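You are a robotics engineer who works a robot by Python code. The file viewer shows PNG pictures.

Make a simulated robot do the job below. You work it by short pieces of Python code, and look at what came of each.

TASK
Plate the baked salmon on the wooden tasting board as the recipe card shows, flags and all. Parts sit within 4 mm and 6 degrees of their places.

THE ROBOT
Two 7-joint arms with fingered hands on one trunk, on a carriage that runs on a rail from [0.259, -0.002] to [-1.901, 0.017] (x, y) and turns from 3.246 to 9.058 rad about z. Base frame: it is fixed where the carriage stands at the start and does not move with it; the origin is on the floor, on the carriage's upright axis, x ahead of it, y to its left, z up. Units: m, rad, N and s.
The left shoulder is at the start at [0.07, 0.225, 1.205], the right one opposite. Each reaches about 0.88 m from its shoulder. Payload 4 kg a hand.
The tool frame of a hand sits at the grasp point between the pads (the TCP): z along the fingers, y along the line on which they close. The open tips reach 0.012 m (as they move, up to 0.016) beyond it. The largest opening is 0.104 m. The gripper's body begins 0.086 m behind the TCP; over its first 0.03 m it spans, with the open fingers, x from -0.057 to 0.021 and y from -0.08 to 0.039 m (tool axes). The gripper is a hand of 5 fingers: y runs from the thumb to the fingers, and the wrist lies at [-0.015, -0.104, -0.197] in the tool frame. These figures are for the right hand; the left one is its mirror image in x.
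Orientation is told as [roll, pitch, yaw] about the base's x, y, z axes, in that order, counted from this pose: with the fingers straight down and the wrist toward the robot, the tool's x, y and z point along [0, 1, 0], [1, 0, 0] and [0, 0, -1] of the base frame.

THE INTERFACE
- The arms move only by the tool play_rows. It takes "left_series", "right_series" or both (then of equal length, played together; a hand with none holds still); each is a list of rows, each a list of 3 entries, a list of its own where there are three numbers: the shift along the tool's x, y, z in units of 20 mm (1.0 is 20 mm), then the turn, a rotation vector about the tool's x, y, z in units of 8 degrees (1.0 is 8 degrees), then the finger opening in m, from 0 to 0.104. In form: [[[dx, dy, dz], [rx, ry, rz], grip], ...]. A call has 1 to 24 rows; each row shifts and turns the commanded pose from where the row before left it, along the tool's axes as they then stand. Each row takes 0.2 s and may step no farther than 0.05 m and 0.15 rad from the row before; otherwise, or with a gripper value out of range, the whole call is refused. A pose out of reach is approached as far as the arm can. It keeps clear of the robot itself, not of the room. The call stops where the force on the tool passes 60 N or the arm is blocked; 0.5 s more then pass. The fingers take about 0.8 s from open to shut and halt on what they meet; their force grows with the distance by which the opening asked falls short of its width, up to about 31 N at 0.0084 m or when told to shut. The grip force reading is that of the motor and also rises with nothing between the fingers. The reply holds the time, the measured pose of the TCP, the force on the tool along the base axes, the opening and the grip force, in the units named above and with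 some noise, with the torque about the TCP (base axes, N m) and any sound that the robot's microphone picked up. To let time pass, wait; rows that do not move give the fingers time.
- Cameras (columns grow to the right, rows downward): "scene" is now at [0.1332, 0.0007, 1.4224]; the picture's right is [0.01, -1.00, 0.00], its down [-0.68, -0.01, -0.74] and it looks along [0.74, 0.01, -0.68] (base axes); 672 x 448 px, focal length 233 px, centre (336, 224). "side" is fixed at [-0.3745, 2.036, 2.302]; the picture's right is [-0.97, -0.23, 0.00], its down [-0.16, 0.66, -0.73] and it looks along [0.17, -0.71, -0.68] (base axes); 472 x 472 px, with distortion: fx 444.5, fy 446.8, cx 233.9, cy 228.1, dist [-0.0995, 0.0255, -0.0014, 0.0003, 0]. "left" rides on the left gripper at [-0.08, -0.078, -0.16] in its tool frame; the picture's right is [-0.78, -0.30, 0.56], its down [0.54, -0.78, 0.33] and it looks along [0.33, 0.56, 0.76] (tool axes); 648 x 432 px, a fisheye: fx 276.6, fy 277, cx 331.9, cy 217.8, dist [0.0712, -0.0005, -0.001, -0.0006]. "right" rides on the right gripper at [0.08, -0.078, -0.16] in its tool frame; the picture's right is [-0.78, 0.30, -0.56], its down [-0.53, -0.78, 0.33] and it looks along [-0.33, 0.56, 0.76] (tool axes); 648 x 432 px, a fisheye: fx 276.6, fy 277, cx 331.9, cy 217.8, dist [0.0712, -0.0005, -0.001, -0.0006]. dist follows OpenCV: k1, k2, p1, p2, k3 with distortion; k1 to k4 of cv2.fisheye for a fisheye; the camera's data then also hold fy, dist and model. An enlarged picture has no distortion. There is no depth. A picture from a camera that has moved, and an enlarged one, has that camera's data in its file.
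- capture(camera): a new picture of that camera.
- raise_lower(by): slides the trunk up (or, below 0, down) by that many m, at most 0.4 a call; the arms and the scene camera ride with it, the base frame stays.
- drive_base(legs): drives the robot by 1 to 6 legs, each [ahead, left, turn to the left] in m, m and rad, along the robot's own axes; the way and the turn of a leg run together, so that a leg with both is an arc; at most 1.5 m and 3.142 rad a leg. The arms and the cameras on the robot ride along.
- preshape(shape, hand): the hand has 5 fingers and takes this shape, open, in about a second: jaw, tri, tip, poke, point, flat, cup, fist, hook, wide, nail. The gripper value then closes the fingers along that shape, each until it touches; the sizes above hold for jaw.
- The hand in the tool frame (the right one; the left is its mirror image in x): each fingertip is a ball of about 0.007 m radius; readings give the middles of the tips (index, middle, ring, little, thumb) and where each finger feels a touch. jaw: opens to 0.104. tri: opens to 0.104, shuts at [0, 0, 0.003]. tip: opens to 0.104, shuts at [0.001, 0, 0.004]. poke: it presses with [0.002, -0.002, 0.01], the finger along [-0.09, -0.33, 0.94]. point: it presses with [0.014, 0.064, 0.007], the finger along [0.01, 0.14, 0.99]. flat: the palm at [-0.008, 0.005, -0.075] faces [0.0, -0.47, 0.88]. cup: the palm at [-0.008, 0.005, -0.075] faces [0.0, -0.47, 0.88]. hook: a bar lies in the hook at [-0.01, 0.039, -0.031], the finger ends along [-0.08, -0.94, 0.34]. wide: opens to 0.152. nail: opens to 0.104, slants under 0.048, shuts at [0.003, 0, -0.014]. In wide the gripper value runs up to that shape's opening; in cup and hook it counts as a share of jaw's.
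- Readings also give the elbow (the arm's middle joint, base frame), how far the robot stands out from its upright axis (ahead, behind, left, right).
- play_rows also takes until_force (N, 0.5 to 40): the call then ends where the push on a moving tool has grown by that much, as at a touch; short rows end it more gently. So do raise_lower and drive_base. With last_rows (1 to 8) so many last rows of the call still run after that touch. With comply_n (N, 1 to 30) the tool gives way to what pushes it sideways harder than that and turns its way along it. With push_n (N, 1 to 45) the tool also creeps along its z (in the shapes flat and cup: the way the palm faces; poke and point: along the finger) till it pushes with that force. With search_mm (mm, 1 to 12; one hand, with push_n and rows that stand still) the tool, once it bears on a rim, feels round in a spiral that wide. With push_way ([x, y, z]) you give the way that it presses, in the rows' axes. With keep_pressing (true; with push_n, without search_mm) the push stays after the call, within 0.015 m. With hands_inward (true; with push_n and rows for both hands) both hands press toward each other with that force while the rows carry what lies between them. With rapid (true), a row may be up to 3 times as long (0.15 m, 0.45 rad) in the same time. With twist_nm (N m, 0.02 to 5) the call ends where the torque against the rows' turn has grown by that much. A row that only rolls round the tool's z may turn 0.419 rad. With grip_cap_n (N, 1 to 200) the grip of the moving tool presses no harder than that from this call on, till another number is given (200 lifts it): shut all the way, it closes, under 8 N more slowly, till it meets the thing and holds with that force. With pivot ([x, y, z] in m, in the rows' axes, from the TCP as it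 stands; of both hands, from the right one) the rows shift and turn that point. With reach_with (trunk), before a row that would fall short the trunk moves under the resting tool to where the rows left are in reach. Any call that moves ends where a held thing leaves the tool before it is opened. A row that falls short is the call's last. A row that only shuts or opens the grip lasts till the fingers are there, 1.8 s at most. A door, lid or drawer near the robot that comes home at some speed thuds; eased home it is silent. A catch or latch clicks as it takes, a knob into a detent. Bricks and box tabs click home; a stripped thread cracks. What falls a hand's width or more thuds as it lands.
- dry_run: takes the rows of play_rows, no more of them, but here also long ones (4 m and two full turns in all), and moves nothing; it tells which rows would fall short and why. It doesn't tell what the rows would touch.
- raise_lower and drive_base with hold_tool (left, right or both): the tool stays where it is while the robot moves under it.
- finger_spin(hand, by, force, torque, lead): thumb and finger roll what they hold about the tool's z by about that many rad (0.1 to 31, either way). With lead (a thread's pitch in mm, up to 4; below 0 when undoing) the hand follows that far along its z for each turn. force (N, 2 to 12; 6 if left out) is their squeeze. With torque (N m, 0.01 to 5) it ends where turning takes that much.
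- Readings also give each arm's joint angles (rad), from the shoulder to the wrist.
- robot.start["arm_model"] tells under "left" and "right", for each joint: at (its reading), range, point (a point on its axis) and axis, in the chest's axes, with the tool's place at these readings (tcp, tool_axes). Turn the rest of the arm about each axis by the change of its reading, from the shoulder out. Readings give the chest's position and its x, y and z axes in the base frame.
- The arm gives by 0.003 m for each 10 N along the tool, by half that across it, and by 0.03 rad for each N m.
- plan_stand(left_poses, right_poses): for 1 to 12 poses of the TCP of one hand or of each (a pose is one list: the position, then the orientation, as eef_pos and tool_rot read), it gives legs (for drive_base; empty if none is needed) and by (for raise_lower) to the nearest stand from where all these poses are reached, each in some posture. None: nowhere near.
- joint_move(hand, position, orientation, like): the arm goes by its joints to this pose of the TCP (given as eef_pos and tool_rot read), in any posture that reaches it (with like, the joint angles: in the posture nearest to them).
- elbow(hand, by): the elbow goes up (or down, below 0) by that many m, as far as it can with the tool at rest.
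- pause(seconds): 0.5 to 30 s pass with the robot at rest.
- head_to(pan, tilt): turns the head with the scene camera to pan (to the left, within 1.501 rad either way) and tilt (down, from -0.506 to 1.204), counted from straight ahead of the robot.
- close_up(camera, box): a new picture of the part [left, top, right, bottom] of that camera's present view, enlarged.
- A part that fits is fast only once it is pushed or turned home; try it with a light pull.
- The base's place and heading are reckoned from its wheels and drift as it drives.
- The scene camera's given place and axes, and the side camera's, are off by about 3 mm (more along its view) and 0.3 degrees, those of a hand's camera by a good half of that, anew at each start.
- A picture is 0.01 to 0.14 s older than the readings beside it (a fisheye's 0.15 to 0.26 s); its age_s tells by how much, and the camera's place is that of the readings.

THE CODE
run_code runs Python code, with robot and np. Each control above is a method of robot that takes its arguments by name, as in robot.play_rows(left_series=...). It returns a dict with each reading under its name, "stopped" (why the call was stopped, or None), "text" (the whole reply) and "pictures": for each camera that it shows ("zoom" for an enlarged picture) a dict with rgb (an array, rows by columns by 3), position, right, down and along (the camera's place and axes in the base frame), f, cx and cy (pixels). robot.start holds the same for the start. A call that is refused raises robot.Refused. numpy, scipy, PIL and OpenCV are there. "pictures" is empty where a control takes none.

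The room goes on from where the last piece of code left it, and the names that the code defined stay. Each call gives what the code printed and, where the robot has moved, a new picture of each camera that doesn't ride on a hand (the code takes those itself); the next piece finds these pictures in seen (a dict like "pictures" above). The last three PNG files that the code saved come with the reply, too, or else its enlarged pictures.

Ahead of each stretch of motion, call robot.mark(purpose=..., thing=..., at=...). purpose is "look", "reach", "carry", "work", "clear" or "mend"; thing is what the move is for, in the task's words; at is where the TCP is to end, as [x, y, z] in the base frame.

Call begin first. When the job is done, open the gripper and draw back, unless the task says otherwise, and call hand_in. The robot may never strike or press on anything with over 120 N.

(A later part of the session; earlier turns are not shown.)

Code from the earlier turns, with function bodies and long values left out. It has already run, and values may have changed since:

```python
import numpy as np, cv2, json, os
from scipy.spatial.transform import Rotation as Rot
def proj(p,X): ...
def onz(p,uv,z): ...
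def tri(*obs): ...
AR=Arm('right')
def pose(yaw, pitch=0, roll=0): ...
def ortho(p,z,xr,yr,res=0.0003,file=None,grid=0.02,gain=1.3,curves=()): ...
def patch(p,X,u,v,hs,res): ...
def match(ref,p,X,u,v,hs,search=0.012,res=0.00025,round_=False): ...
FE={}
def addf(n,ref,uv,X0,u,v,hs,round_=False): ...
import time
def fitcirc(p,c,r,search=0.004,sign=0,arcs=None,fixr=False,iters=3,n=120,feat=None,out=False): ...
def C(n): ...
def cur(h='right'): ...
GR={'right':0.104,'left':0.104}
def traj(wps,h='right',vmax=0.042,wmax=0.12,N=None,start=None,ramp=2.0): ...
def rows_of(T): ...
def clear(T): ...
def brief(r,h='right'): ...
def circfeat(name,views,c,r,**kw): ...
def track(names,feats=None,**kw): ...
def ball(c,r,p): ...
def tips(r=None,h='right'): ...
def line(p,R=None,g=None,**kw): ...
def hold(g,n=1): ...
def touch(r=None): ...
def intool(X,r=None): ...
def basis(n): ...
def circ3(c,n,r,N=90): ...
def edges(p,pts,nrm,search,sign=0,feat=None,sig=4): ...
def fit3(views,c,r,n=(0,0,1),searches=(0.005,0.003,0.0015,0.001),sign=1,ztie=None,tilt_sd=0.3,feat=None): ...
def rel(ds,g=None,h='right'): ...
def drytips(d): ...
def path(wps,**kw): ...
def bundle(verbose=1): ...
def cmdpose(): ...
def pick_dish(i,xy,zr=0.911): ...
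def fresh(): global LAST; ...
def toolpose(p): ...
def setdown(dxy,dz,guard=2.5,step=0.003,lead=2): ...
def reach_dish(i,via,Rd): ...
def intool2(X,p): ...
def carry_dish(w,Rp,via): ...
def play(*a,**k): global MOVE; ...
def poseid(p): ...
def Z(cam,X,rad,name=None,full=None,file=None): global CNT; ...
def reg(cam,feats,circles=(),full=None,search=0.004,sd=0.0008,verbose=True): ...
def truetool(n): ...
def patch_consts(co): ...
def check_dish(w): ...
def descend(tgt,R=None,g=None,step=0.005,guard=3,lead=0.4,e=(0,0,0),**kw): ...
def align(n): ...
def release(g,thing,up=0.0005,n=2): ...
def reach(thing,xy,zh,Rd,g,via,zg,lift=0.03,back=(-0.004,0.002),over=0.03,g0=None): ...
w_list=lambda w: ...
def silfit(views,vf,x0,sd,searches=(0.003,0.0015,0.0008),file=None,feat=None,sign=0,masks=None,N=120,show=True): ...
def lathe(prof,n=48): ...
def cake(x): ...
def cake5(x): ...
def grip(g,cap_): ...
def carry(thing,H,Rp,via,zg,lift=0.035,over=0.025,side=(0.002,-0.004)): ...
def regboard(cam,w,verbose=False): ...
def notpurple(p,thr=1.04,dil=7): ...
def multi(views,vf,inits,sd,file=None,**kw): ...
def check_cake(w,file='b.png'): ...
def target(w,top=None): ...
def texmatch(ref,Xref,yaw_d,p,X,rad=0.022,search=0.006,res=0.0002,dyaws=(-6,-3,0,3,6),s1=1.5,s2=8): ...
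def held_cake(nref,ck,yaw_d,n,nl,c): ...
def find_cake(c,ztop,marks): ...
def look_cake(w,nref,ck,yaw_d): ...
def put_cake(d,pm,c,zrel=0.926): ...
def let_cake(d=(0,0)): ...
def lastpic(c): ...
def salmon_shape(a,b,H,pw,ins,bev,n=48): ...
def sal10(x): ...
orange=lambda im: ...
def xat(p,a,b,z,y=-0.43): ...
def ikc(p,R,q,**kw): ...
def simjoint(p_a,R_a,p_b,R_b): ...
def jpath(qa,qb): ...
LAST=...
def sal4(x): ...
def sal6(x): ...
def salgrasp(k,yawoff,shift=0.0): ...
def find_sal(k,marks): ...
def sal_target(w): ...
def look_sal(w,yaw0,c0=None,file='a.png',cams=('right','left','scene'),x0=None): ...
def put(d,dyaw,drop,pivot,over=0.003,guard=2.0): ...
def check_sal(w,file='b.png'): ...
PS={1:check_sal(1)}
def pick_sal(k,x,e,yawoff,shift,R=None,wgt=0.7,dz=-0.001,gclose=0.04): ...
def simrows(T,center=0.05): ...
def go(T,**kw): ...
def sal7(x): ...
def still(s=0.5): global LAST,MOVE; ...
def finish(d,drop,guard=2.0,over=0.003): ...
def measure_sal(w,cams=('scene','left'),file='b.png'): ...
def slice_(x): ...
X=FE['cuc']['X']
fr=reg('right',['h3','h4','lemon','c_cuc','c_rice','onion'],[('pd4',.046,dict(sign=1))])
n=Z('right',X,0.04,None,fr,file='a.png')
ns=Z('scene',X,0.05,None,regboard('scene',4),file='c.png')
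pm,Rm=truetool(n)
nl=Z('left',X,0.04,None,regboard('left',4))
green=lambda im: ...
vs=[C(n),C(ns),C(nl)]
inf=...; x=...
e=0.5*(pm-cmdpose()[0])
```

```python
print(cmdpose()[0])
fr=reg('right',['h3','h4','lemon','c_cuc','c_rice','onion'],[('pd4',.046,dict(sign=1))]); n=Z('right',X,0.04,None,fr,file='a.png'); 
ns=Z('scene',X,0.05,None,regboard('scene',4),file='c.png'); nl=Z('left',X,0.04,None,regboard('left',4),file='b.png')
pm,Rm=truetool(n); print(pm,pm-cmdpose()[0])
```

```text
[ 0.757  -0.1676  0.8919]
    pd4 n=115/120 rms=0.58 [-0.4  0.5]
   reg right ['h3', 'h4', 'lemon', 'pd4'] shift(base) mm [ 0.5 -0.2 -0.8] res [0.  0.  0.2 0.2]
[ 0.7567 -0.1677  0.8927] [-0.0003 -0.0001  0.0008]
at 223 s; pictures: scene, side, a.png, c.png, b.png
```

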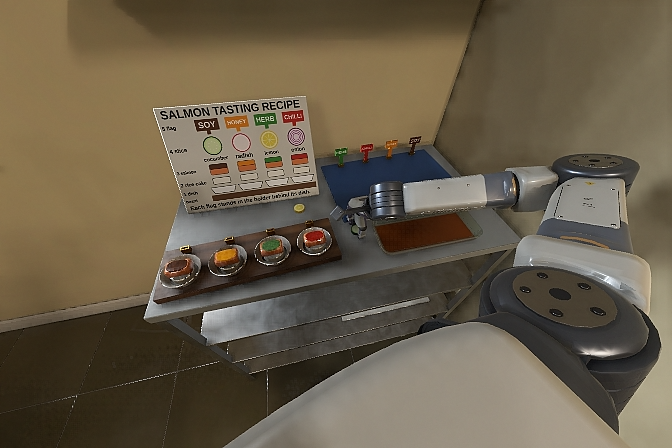

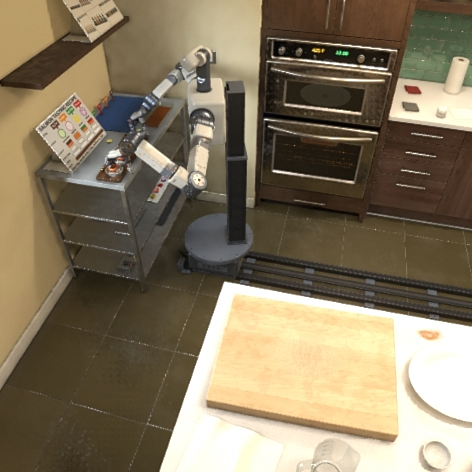

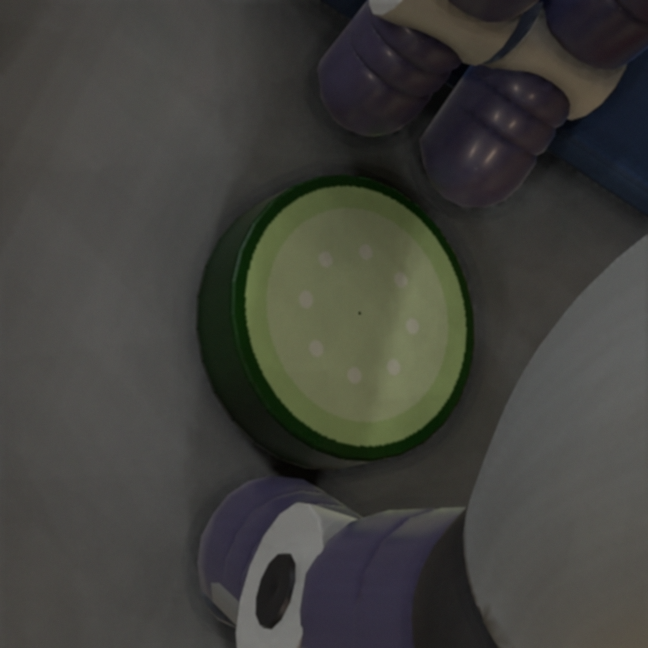

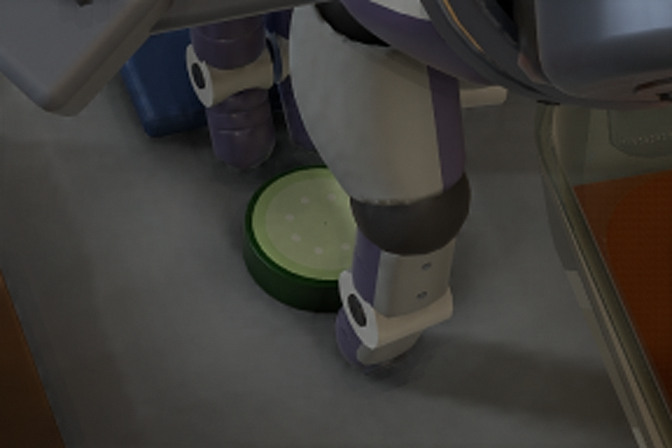

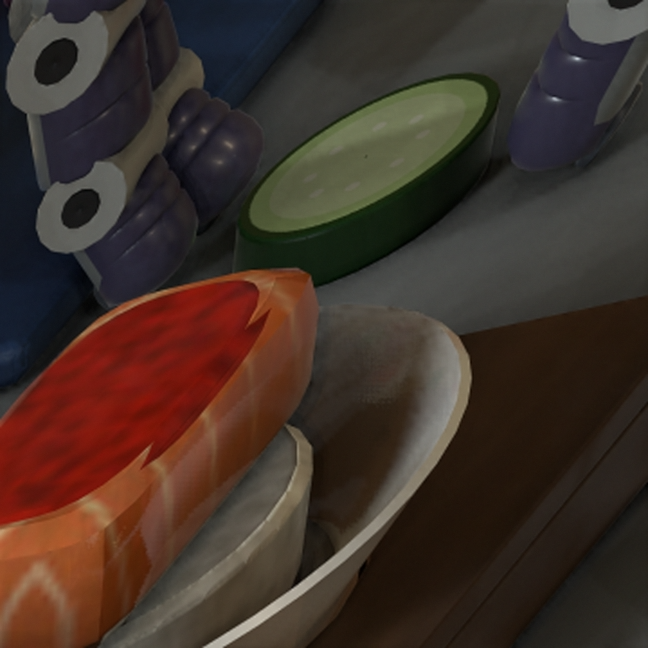

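```python
r=play(rel([[0,0,-0.0009]]*3),until_force=3); touch(); print(cmdpose()[0])
```

```text
t=224.0 stopped: stopped in row 3 (right hand): the force on the tool changed by as much as was asked; the commanded pose now lies on the row's line, as far along as the tool got | pos [0.7565, -0.1663, 0.8915] rpy [ 0.2 -0.1  2.7] F [0.1, 0.3, 0.9] w 0.0436 gf 0.1 
   q [1.152, 1.354, -1.52, 2.257, 0.616, -1.176, 1.412] el [0.5375, -0.4757, 1.1629] chest z 1.2014
    right_touch: [-, [-0.0088, 0.0385, 0.0038], -, -, -] / right joints allow a turn about the tool's z of: [1.745, -4.014] / stopped in row 3 (right hand): the force on the tool changed by as much as was asked; the commanded pose now lies on the row's line, as far along as the tool got
   tips [0.0088, 0.0288, 0.0041] [-0.0085, 0.0295, 0.0035] [-0.0005, -0.0283, 0.0031] {'right_touch': [None, [-0.0088, 0.0385, 0.0038], None, None, None]}
[ 0.7571 -0.1677  0.8917]
at 224 s; pictures: scene, side
```

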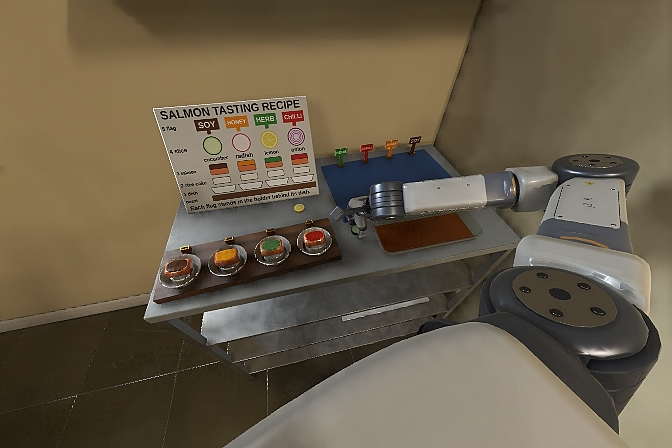

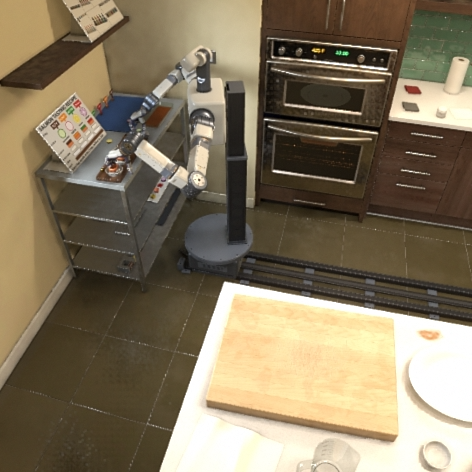

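```python
rows=rel([[-0.0003,0,0]],0.038)+rel([[0,0,-0.0008]]*3,0.038)
r=play(rows,until_force=3); touch(); print(cmdpose()[0])
```

```text
t=225.7 stopped: stopped in row 4 (right hand): the force on the tool changed by as much as was asked; the commanded pose now lies on the row's line, as far along as the tool got | pos [0.7561, -0.1677, 0.8927] rpy [ 0.2 -0.1  2.8] F [-0.6, 0.8, 0.6] w 0.0379 gf 0.1 
   q [1.15, 1.354, -1.518, 2.258, 0.616, -1.178, 1.414] el [0.5375, -0.4757, 1.1629] chest z 1.2014
    right_touch: [-, [-0.0121, 0.0243, 0.0123], -, -, -] / right joints allow a turn about the tool's z of: [1.745, -4.014] / stopped in row 4 (right hand): the force on the tool changed by as much as was asked; the commanded pose now lies on the row's line, as far along as the tool got
   tips [0.0088, 0.0253, 0.0043] [-0.0088, 0.0264, 0.003] [0.0002, -0.0263, 0.0027] {'right_touch': [None, [-0.0121, 0.0243, 0.0123], None, None, None]}
[ 0.7568 -0.1677  0.8916]
at 226 s; pictures: scene, side
```

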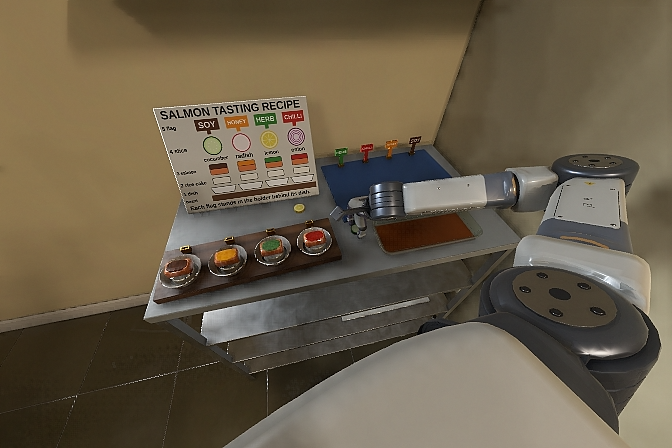

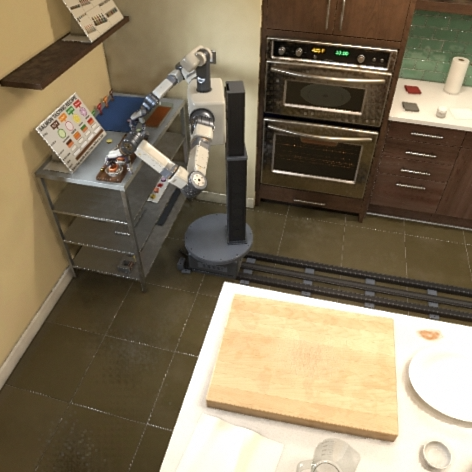

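```python
r=play(hold(0.038,1)+hold(0.024,1),grip_cap_n=6,push_n=2); touch(); print(cmdpose()[0]); time.sleep(0.5)
n=Z('right',X,0.04,None,None,file='a.png'); nl=Z('left',X,0.04,None,None,file='b.png')
```

```text
t=227.0 stopped: None | pos [0.7557, -0.1676, 0.8924] rpy [0.2 0.1 2.8] F [-0.3, 0.6, 1.7] w 0.0278 gf 6.2 
   q [1.15, 1.353, -1.518, 2.258, 0.618, -1.178, 1.412] el [0.5375, -0.4757, 1.1629] chest z 1.2015
    right_mean force: [-0.24, -0.15, 2.1] / right_touch: [[0.0068, 0.015, 0.0035], [-0.007, 0.0161, 0.0036], -, -, [0.0007, -0.0192, 0.0054]] / right joints allow a turn about the tool's z of: [1.745, -4.014]
   tips [0.009, 0.0199, 0.004] [-0.0095, 0.0194, 0.0043] [0.0, -0.0228, 0.0028] {'right_touch': [[0.0068, 0.015, 0.0035], [-0.007, 0.0161, 0.0036], None, None, [0.0007, -0.0192, 0.0054]]}
[ 0.756  -0.1667  0.8921]
at 227 s; pictures: scene, side, a.png, b.png
```

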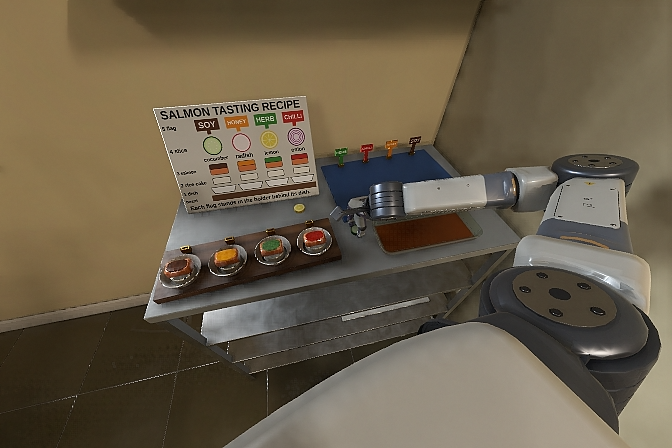

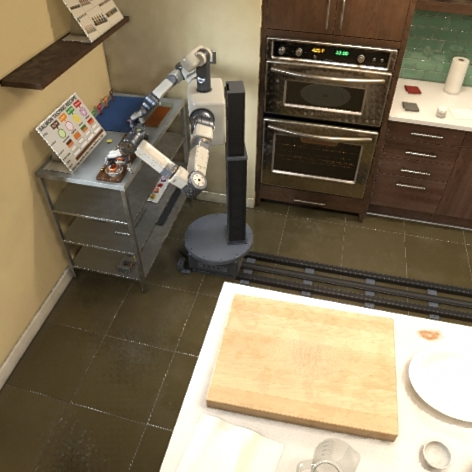

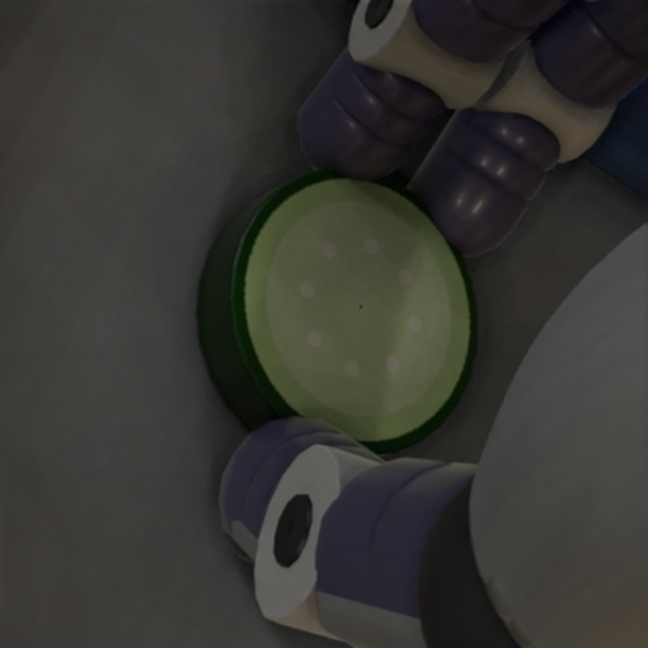

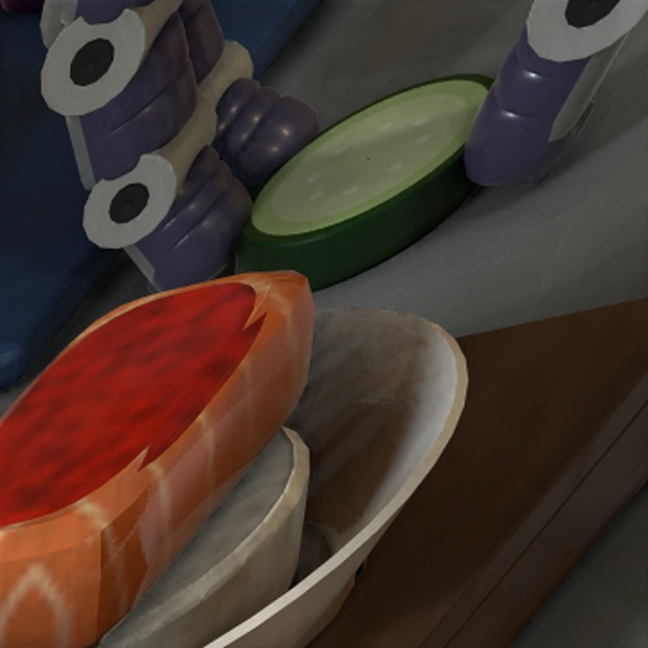

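```python
W=lambda w:np.r_[0.5*(FE['w%d'%w]['X'][:2]+PS[w][:2])]
FE['cuc']['gone']=True
robot.mark(purpose='carry',thing='cucumber slice',at=[*map(float,W(1)),0.952])
r=play(rel([[0,0,0.002],[0,0,0.005],[0,0,0.006]])); touch(); still(); touch()
pc=cmdpose()[0]
n=Z('right',pc-[0,0,0.005],0.04,None,None,file='a.png'); nl=Z('left',pc-[0,0,0.005],0.04,None,None,file='b.png')
```

```text
t=228.1 stopped: None | pos [0.7564, -0.1665, 0.9047] rpy [ 0.2 -0.1  2.7] F [0.3, -0.7, -0.4] w 0.028 gf 5.6 
   q [1.171, 1.363, -1.499, 2.272, 0.653, -1.199, 1.393] el [0.5399, -0.48, 1.1654] chest z 1.2015
    right_touch: [[0.0072, 0.0152, 0.0039], [-0.0061, 0.0162, 0.004], -, -, [0.0004, -0.0165, 0.0025]] / right joints allow a turn about the tool's z of: [1.745, -4.014]
   tips [0.009, 0.0199, 0.004] [-0.0095, 0.0194, 0.0043] [0.0, -0.022, 0.0027] {'right_touch': [[0.0072, 0.0152, 0.0039], [-0.0061, 0.0162, 0.004], None, None, [0.0004, -0.0165, 0.0025]]}
   tips [0.009, 0.0199, 0.004] [-0.0095, 0.0194, 0.0043] [0.0, -0.022, 0.0027] {'right_touch': [[0.0068, 0.015, 0.0037], [-0.0064, 0.0152, 0.0043], None, None, [0.0, -0.017, 0.004]]}
at 229 s; pictures: scene, side, a.png, b.png
```

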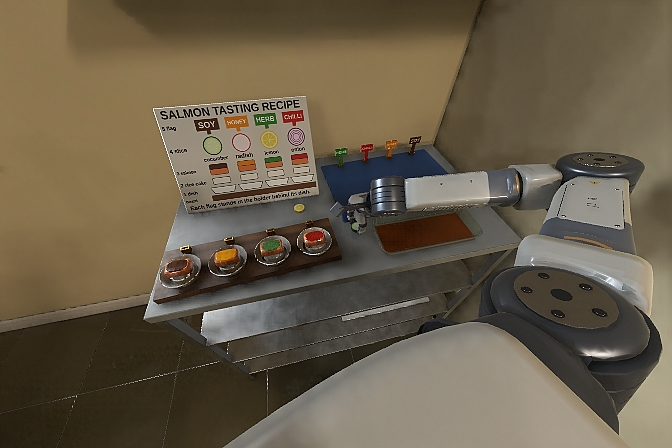

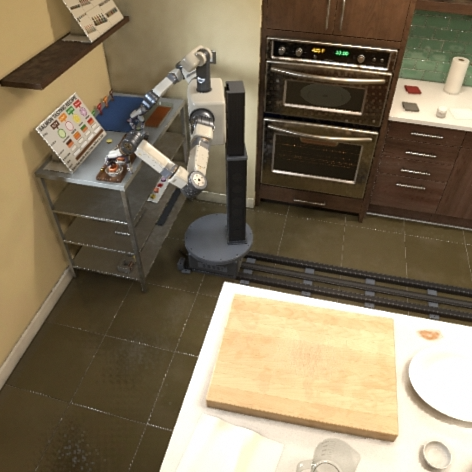

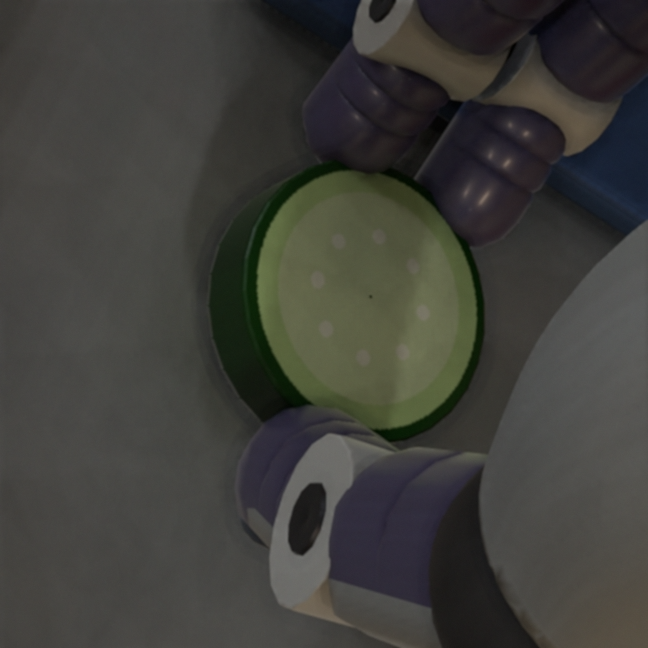

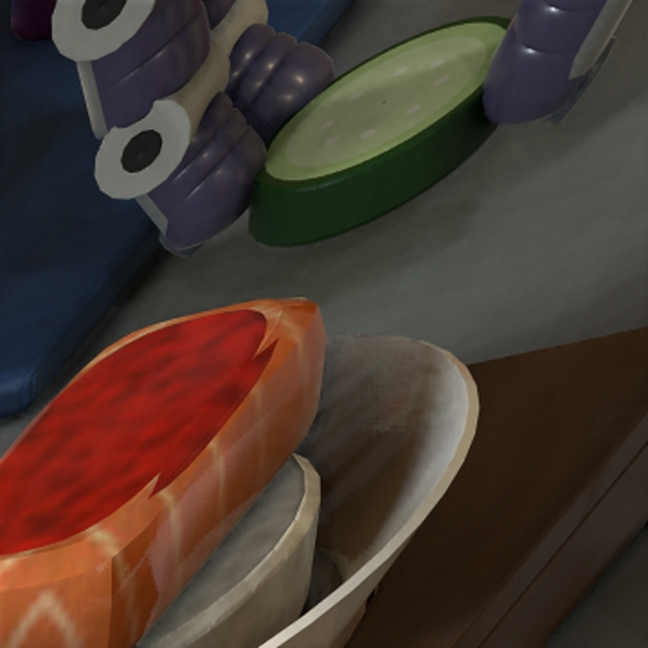

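```python
def slice6(x):
    return Rot.from_rotvec([x[3],x[4],0]).apply(lathe([(0.0167,-0.0088),(0.017,-0.008),(0.017,-0.0008),(0.0165,0)]))+x[:3]
def top_of(vs,c,r=0.0153):
    return fit3([(C(v),None) for v in vs],c,r,searches=(0.003,0.002,0.001,0.0007),sign=1)
H=np.r_[W(1)+[0.0005,0],0.958]
r=carry('cucumber slice',H,pose(3),[[0.735,-0.115,0.982],[0.715,0.0,0.99],[0.708,0.22,0.988]],0.9515,lift=0.03,over=0.02,side=(0.0,-0.008))
still()
pc=cmdpose()[0]; vs=[]
for cam,fn in (('right','a.png'),('left','b.png'),('scene','c.png')):
    f_=regboard(cam,1,cam=='right'); vs.append(Z(cam,pc-[0,0,0.012],0.042,None,f_,file=fn))
pm=truetool(vs[0])[0]; print(pm-pc)
c,nn,inf=top_of(vs,pm-[0,0,0.004]); print(c,nn,inf,c-pm,'trim',(W(1)-c[:2])*1000)
```

```text
rows 15 {'card': 0.158, 'wall': 0.403, 'back': 0.353} every row is in reach
t=232.1 stopped: None | pos [0.706, 0.2919, 0.958] rpy [0.1 0.1 3.2] F [-0.4, 1.2, -0.1] w 0.028 gf 5.8 
   q [1.433, -0.072, -1.546, 1.415, 0.791, -1.686, 1.709] el [0.6566, -0.0466, 1.1532] chest z 1.2004
    right_touch: [[0.0068, 0.0164, 0.0035], [-0.0057, 0.0162, 0.0045], -, -, [0.0001, -0.0176, 0.003]] / right joints allow a turn about the tool's z of: [0.873, -2.793]
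   tips [0.009, 0.0199, 0.004] [-0.0095, 0.0194, 0.0043] [0.0, -0.022, 0.0027] {'right_touch': [[0.0068, 0.0164, 0.0035], [-0.0057, 0.0162, 0.0045], None, None, [0.0001, -0.0176, 0.003]]}
    pd2 n=54/120 rms=0.18 [ 1.  -1.5]
   reg right ['c_cuc', 'c_rice'] shift(base) mm [-0.2  1.  -0.4] res [0.1 0.2]
[ 0.0016 -0.0019  0.0001]
[0.708  0.2915 0.9536] [-0.0064  0.0352  0.9994] inliers [110, 83, 57] of [114, 88, 81], tilt 2.0 deg [ 0.0007  0.0005 -0.0043] trim [-2.5154  1.1925]
at 233 s; pictures: scene, side, a.png, b.png, c.png
```

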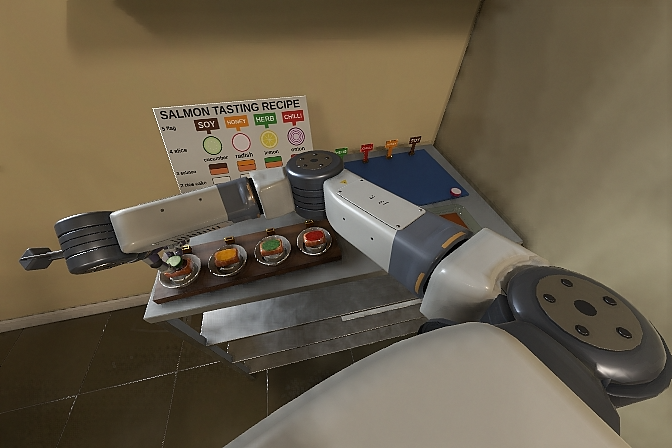

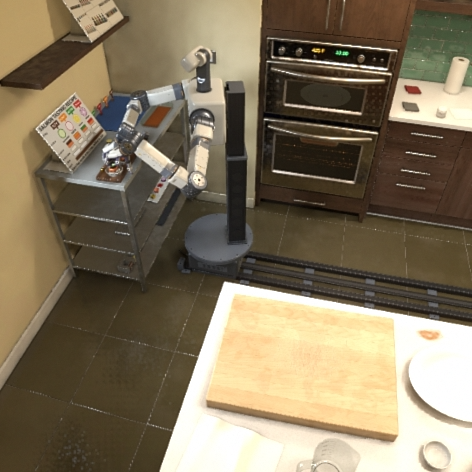

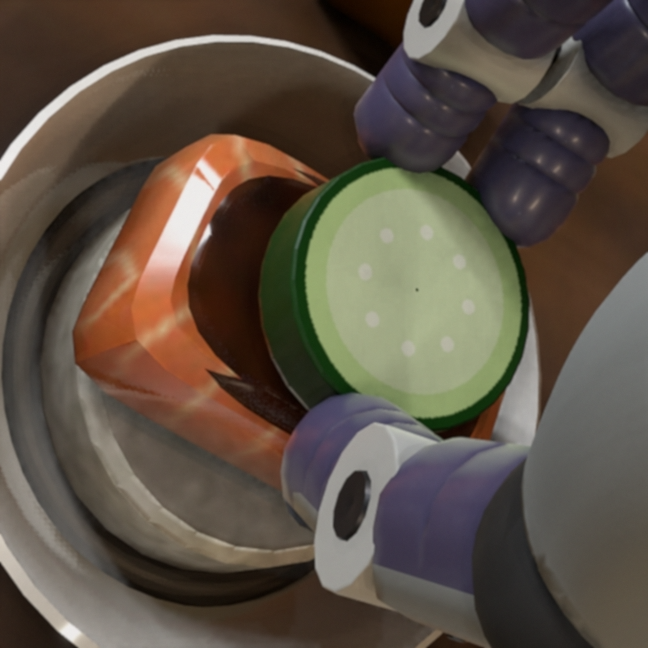

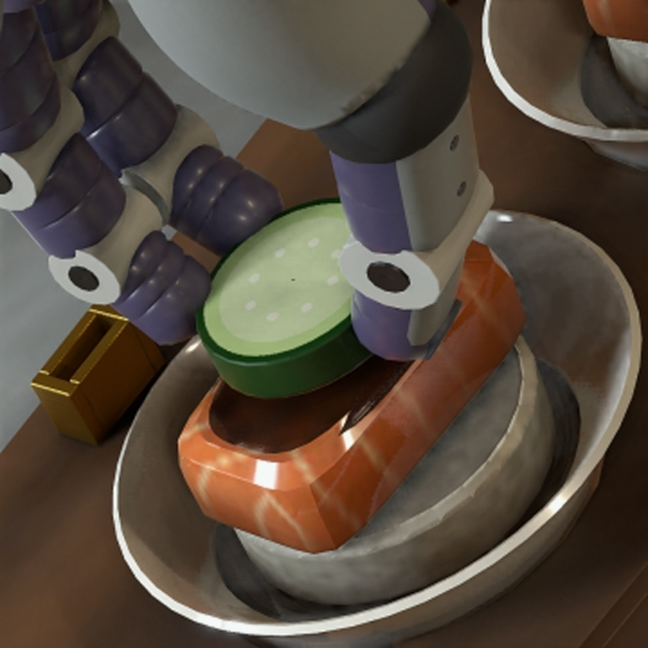

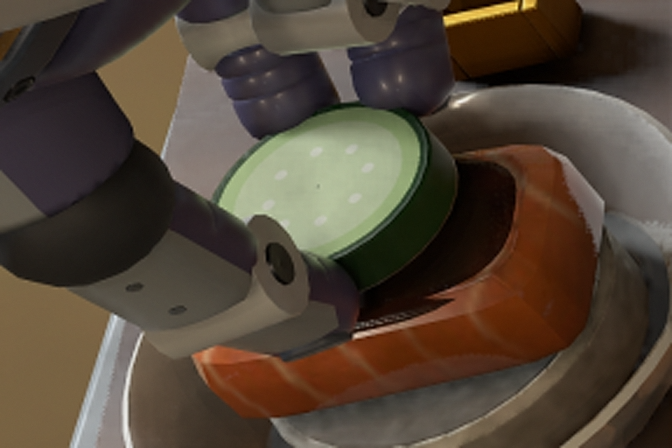

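```python
print(tri((C(vs[0]),(416.5,289.5)),(C(vs[1]),(293,279.5)),(C(vs[2]),(318,186))))
print(tri((C(vs[1]),(293,279.5)),(C(vs[2]),(318,186))))
x,inf=silfit([C(v) for v in vs],sal6,PS[1],[.002,.002,.001,.03,.03,.03],file='a.png',searches=(0.002,0.001,0.0007),feat=orange,masks=[notpurple(C(v)) for v in vs]); print(x,inf,x-PS[1])
for v in vs: print(fitcirc(C(v),FE['pd1']['X'],.046,0.003,sign=1,fixr=True), FE['pd1']['X'])
```

```text
(array([0.707 , 0.2921, 0.9547]), [0.00038537322512886314, 0.0002015409380039335, 0.00024784224704489985])
(array([0.7067, 0.2921, 0.9548]), [2.5688336043665258e-05, 2.5688336043477755e-05])
[0.7059 0.292  0.9362 0.0359 0.0062 0.0215] inl [39, 81, 80]/[65, 85, 85] [-0.0001 -0.      0.0001 -0.0067  0.0031 -0.0069]
(array([0.7059, 0.2924, 0.9188]), 0.046, 'n=42/120 rms=0.14') [0.7051 0.2928 0.9188]
(array([0.7052, 0.2923, 0.9188]), 0.046, 'n=95/120 rms=0.12') [0.7051 0.2928 0.9188]
(array([0.7052, 0.2927, 0.9188]), 0.046, 'n=36/120 rms=0.16') [0.7051 0.2928 0.9188]
at 233 s; pictures: a.png
```

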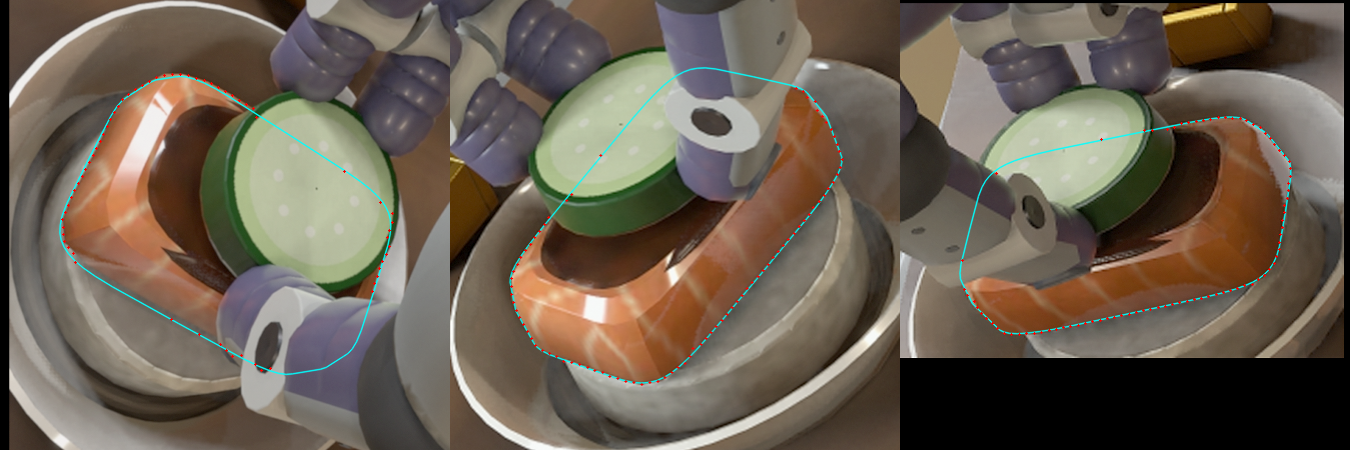

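```python
r=put([-0.0014,0.0005],0,0.0067,cmdpose()[0],over=0.003,guard=1.5); still(); print(cmdpose()[0],LAST['right_mean force'])
def views(w,X,rad=0.042,cams=('right','left','scene'),files=('a.png','b.png','c.png')):
    return [Z(cam,X,rad,None,regboard(cam,w),file=fn) for cam,fn in zip(cams,files)]
def dot(v,X,win=14):
    p=C(v); uv=proj(p,X)[0]; g=np.asarray(p['rgb']).astype(np.float32).mean(2); d=cv2.GaussianBlur(g,(0,0),1.0)-cv2.GaussianBlur(g,(0,0),3.0)
    u0,v0=int(uv[0]),int(uv[1]); s=d[v0-win:v0+win+1,u0-win:u0+win+1]; i,j=np.unravel_index(s.argmin(),s.shape); return (u0-win+j,v0-win+i),float(s.min())
vs=views(1,[*W(1),0.942])
ds=[dot(v,[*W(1),0.948]) for v in vs]; print(ds); print(tri(*[(C(v),d[0]) for v,d in zip(vs,ds)]),W(1))
```

```text
t=234.5 stopped: stopped in row 6 (right hand): the force on the tool changed by as much as was asked; the commanded pose now lies on the row's line, as far along as the tool got | pos [0.7044, 0.2942, 0.9525] rpy [0.2 0.1 3.2] F [-0.6, -1.0, 1.2] w 0.0264 gf 6.4 
   q [1.421, -0.079, -1.552, 1.408, 0.78, -1.681, 1.712] el [0.6558, -0.0446, 1.1469] chest z 1.2004
    right_touch: [[0.0073, 0.0161, 0.0038], [-0.0063, 0.0158, 0.0043], -, -, [0.001, -0.0163, 0.0029]] / right joints allow a turn about the tool's z of: [0.698, -2.793] / stopped in row 6 (right hand): the force on the tool changed by as much as was asked; the commanded pose now lies on the row's line, as far along as the tool got
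   tips [0.009, 0.0199, 0.004] [-0.0092, 0.0195, 0.0032] [0.0003, -0.0226, 0.0025] {'right_touch': [[0.0073, 0.0161, 0.0038], [-0.0063, 0.0158, 0.0043], None, None, [0.001, -0.0163, 0.0029]]}
[0.7048 0.2932 0.9514] [-0.21, 0.14, 0.3]
[((np.int64(375), np.int64(297)), -27.613922119140625), ((np.int64(295), np.int64(299)), -26.697486877441406), ((np.int64(307), np.int64(206)), -22.892379760742188)]
(array([0.7047, 0.2941, 0.9485]), [0.00048812670019154154, 0.00026919412696209063, 0.00028938345831476856]) [0.7055 0.2927]
at 235 s; pictures: scene, side, a.png, b.png, c.png
```

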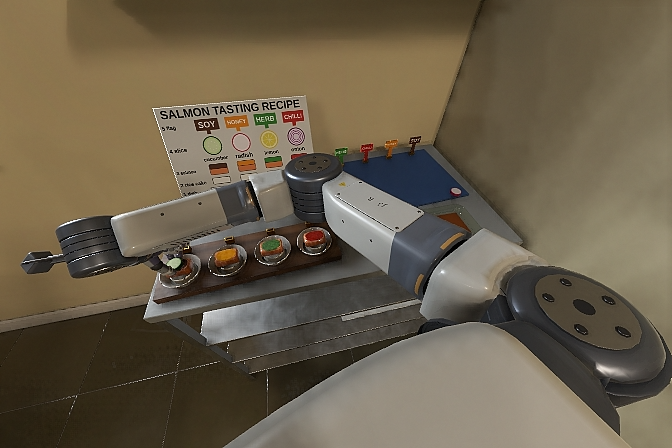

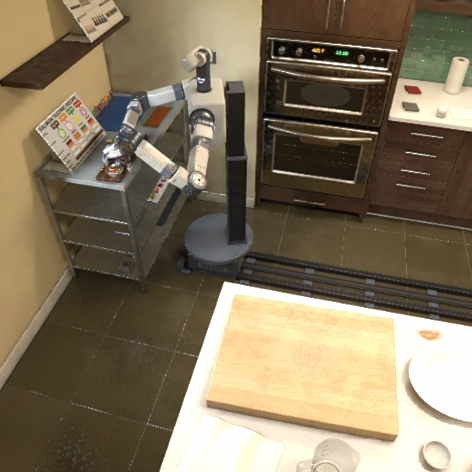

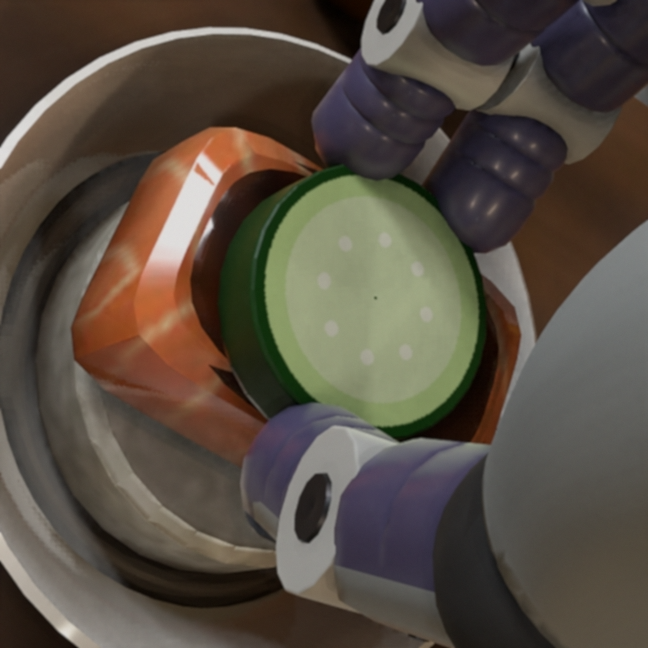

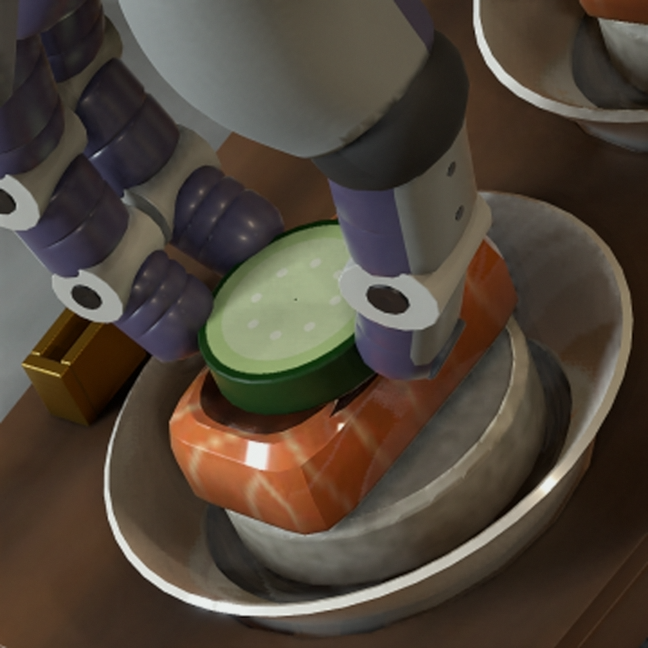

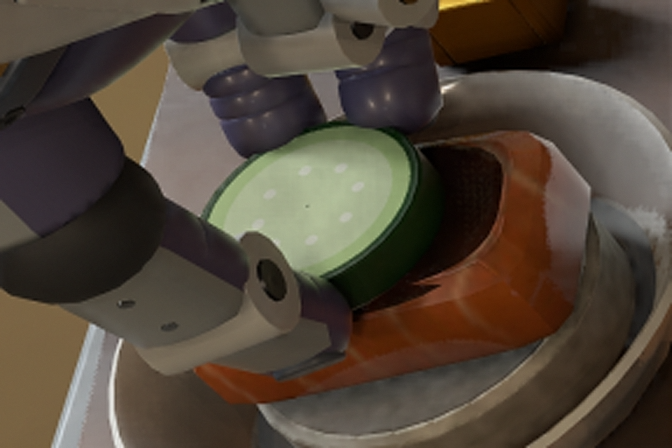

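```python
r=play(rel([[0.0005,-0.001,0.0002]])+hold(GR['right'],1))
release(0.044,'cucumber slice'); still()
vs=views(1,[*W(1),0.942])
ds=[dot(v,[*W(1),0.948]) for v in vs]; Xc=tri(*[(C(v),d[0]) for v,d in zip(vs,ds)]); print(Xc,W(1))
print(fit3([(C(v),None) for v in vs],Xc[0],0.0158,searches=(0.001,0.0007),sign=1))
print(fitcirc(C(vs[0]),Xc[0],0.0158,0.001,sign=1))
```

```text
t=235.5 stopped: None | pos [0.7041, 0.2932, 0.9517] rpy [ 0.2 -0.1  3.2] F [0.7, 0.6, 0.0] w 0.0262 gf 5.9 
   q [1.421, -0.077, -1.552, 1.414, 0.78, -1.682, 1.714] el [0.6571, -0.0432, 1.1478] chest z 1.2004
    right_touch: [[0.0064, 0.0145, 0.0041], [-0.0064, 0.0162, 0.0041], -, -, [-0.0007, -0.0168, 0.0025]] / right joints allow a turn about the tool's z of: [0.873, -2.793]
t=237.1 stopped: None | pos [0.7041, 0.2923, 0.9526] rpy [ 0.2 -0.1  3.2] F [0.0, 0.2, 0.2] w 0.0435 gf 0.1 
   q [1.421, -0.075, -1.552, 1.412, 0.78, -1.681, 1.712] el [0.6582, -0.0439, 1.1503] chest z 1.2004
    right joints allow a turn about the tool's z of: [0.873, -2.793]
   tips [0.0094, 0.0292, 0.004] [-0.0088, 0.0306, 0.0041] [-0.0005, -0.0304, 0.0029] {}
(array([0.7049, 0.2926, 0.9483]), [0.0003128514312038461, 0.0001895409971955746, 0.00023415349723606265]) [0.7055 0.2927]
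(array([0.7054, 0.2922, 0.9479]), array([ 0.0207, -0.0145,  0.9997]), 'inliers [120, 98, 91] of [120, 101, 115], tilt 1.4 deg')
(array([0.7052, 0.2922, 0.9483]), np.float64(0.015529491444095204), 'n=120/120 rms=0.03')
at 238 s; pictures: scene, side, a.png, b.png, c.png
```

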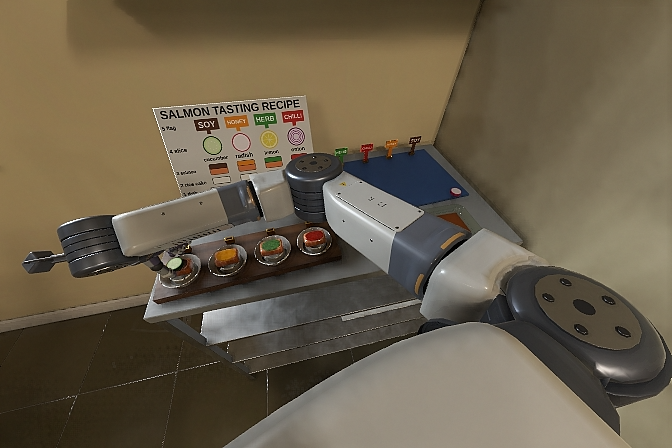

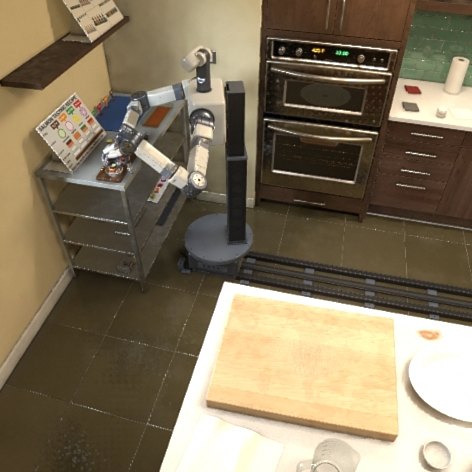

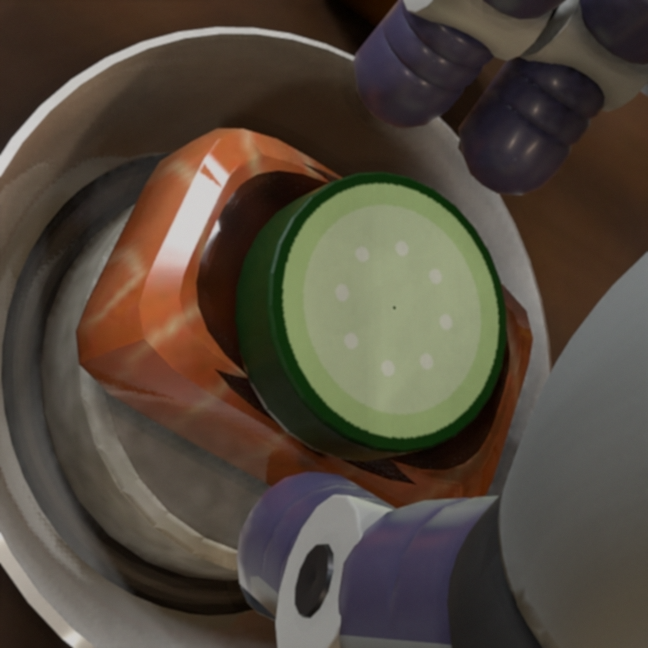

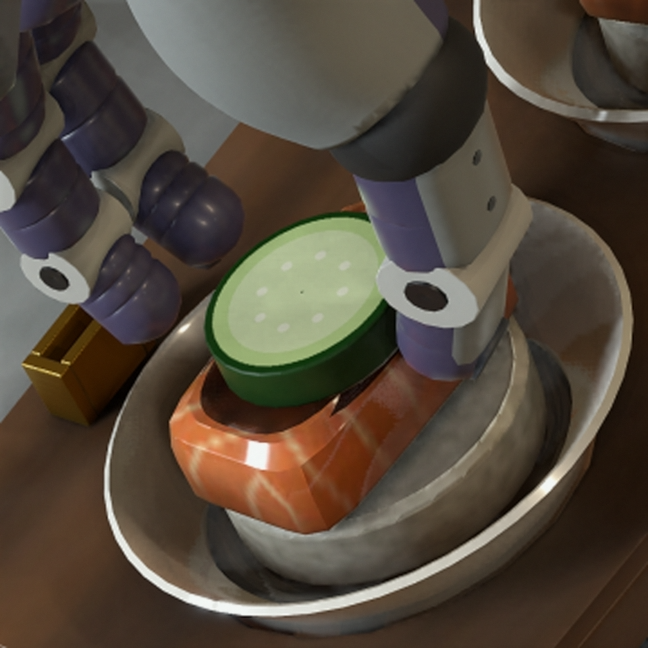

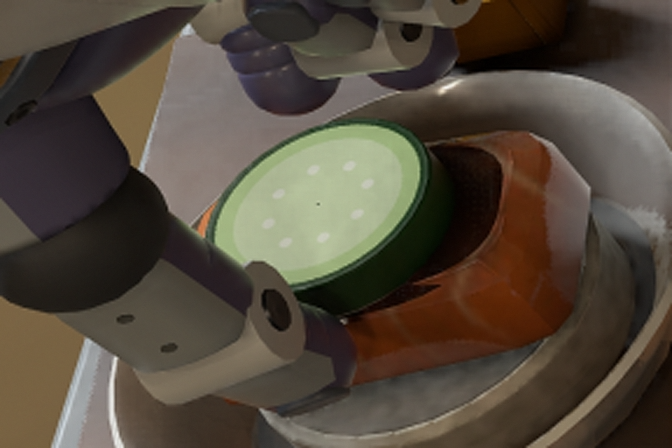

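```python
PL={1:np.array([0.7051,0.2924,0.9481])}
X=FE['radish']['X']
n=Z('scene',X,0.06,None,regboard('scene',2),file='a.png')
print(fitcirc(C(n),X,0.016,0.003,sign=1))
for yaw in (3,-10,-20):
    p0,Rc=cmdpose(); Rd=pose(yaw)
    T=path([(p0+[0,0,0.03],Rc,0.046),([0.72,0.15,0.995],None,None),([0.79,-0.3,0.985],None,None),([X[0]-0.002,X[1]+0.005,0.935],Rd,0.044),([X[0],X[1],0.909],Rd,0.044)])
    S=simrows(T); print(yaw,len(T[0]),clear(T),robot.dry_run(right_series=rows_of(T))['text'].split('\n')[0]); print(np.round(S[[len(S)//2,-3,-1]],3))
print(AR.rng)
```

```text
(array([ 0.8354, -0.542 ,  0.8957]), np.float64(0.015507846958321652), 'n=120/120 rms=0.08')
3 25 {'card': 0.176, 'wall': 0.029, 'back': 0.268} every row is in reach
[[ 1.33   1.243 -1.363  2.3    0.873 -1.447  1.344  0.     0.573 -0.455  1.178]
 [ 0.865  1.792 -1.24   1.474  1.819 -0.584 -0.096  0.     0.424 -0.525  1.246]
 [ 0.855  1.733 -1.312  1.378  1.918 -0.516 -0.215  0.     0.439 -0.523  1.232]]
-10 25 {'card': 0.175, 'wall': 0.033, 'back': 0.27} every row is in reach
[[ 1.368  1.205 -1.403  2.298  0.86  -1.533  1.469  0.     0.583 -0.446  1.18 ]
 [ 0.749  1.81  -1.151  1.554  1.505 -0.576  0.409  0.     0.425 -0.524  1.256]
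 [ 0.677  1.755 -1.17   1.465  1.543 -0.486  0.365  0.     0.441 -0.522  1.244]]
-20 25 {'card': 0.175, 'wall': 0.03, 'back': 0.274} every row is in reach
[[ 1.399  1.175 -1.437  2.292  0.859 -1.597  1.564  0.     0.591 -0.438  1.182]
 [ 0.726  1.805 -1.118  1.6    1.289 -0.652  0.752  0.     0.428 -0.523  1.257]
 [ 0.628  1.754 -1.116  1.514  1.281 -0.558  0.764  0.     0.443 -0.521  1.246]]
[[-1.1519  2.9671]
 [-0.4014  2.5656]
 [-2.5656  2.5656]
 [ 0.0349  2.5133]
 [-2.8623  2.8623]
 [-2.0071  2.0071]
 [-3.002   3.002 ]]
at 238 s; pictures: scene, side, a.png
```

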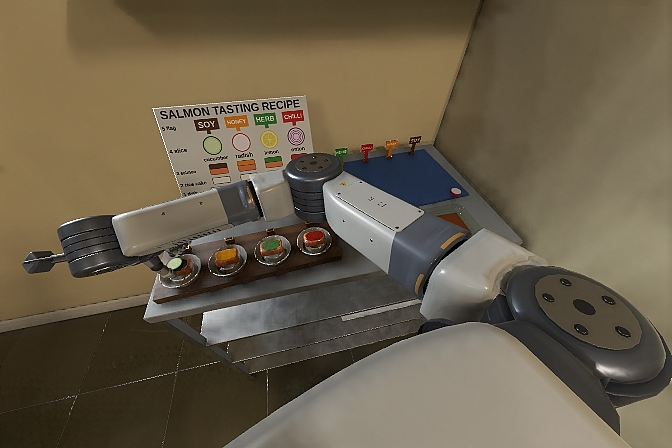

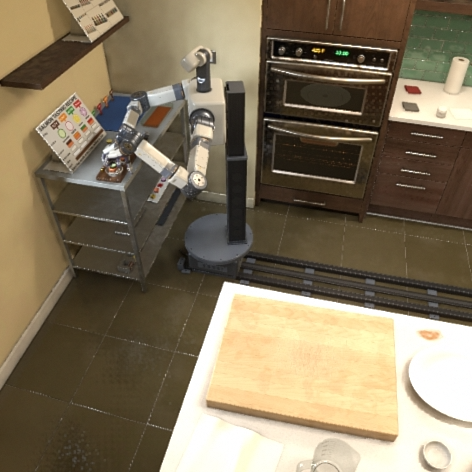

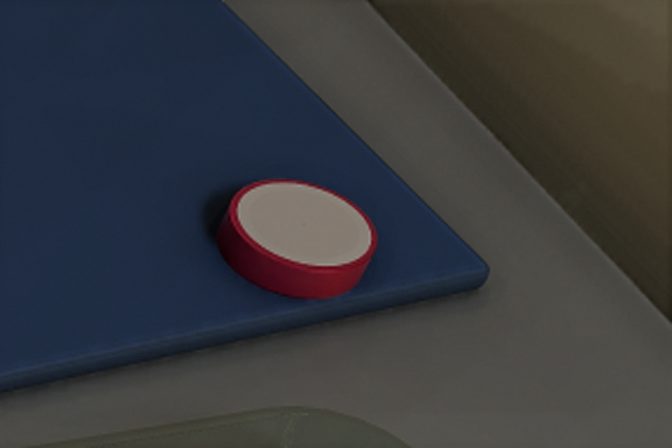

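```python
X=np.array([0.8351,-0.5414,0.8957])
p0,Rc=cmdpose(); Rd=pose(-8)
T=path([(p0+[0,0,0.03],Rc,0.046),([0.72,0.15,0.995],None,None),([0.79,-0.3,0.985],None,None),([X[0]-0.002,X[1]+0.005,0.938],Rd,0.044),([X[0],X[1],0.911],Rd,0.044)],vmax=0.046)
robot.mark(purpose='reach',thing='radish slice',at=[float(X[0]),float(X[1]),0.8997])
r=go(T); still()
fr=reg('right',['onion','lemon','fherb','fchilli','fhoney','fsoy','h4','radish']); n=Z('right',X,0.042,None,fr,file='a.png')
pm,Rm=truetool(n); pc,Rc=cmdpose(); cc=fitcirc(C(n),X,0.0155,0.003,sign=1); print(pm-pc,cc, 'slice-tool',(cc[0]-pm)*1000)
Z('scene',X,0.06,None,None,file='b.png')
```

```text
rows 22 {'card': 0.175, 'wall': 0.033, 'back': 0.27} every row is in reach
t=242.4 stopped: None | pos [0.8352, -0.5405, 0.9121] rpy [ 0.1 -0.2 -8. ] F [-0.1, 1.2, -0.3] w 0.0439 gf 0.0 
   q [1.346, 1.745, -1.667, 1.456, 1.491, -0.625, 0.255] el [0.4239, -0.5282, 1.2048] chest z 1.1979
    right joints allow a turn about the tool's z of: [2.618, -1.396]
   reg right ['fsoy', 'radish'] shift(base) mm [ 0.3 -0.1  0.2] res [0.1 0.1]
[-0.0001 -0.0005  0.0013] (array([ 0.8352, -0.5424,  0.8957]), np.float64(0.01549531853996249), 'n=120/120 rms=0.03') slice-tool [  0.0423  -0.3047 -16.5431]
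at 243 s; pictures: scene, side, a.png, b.png
```

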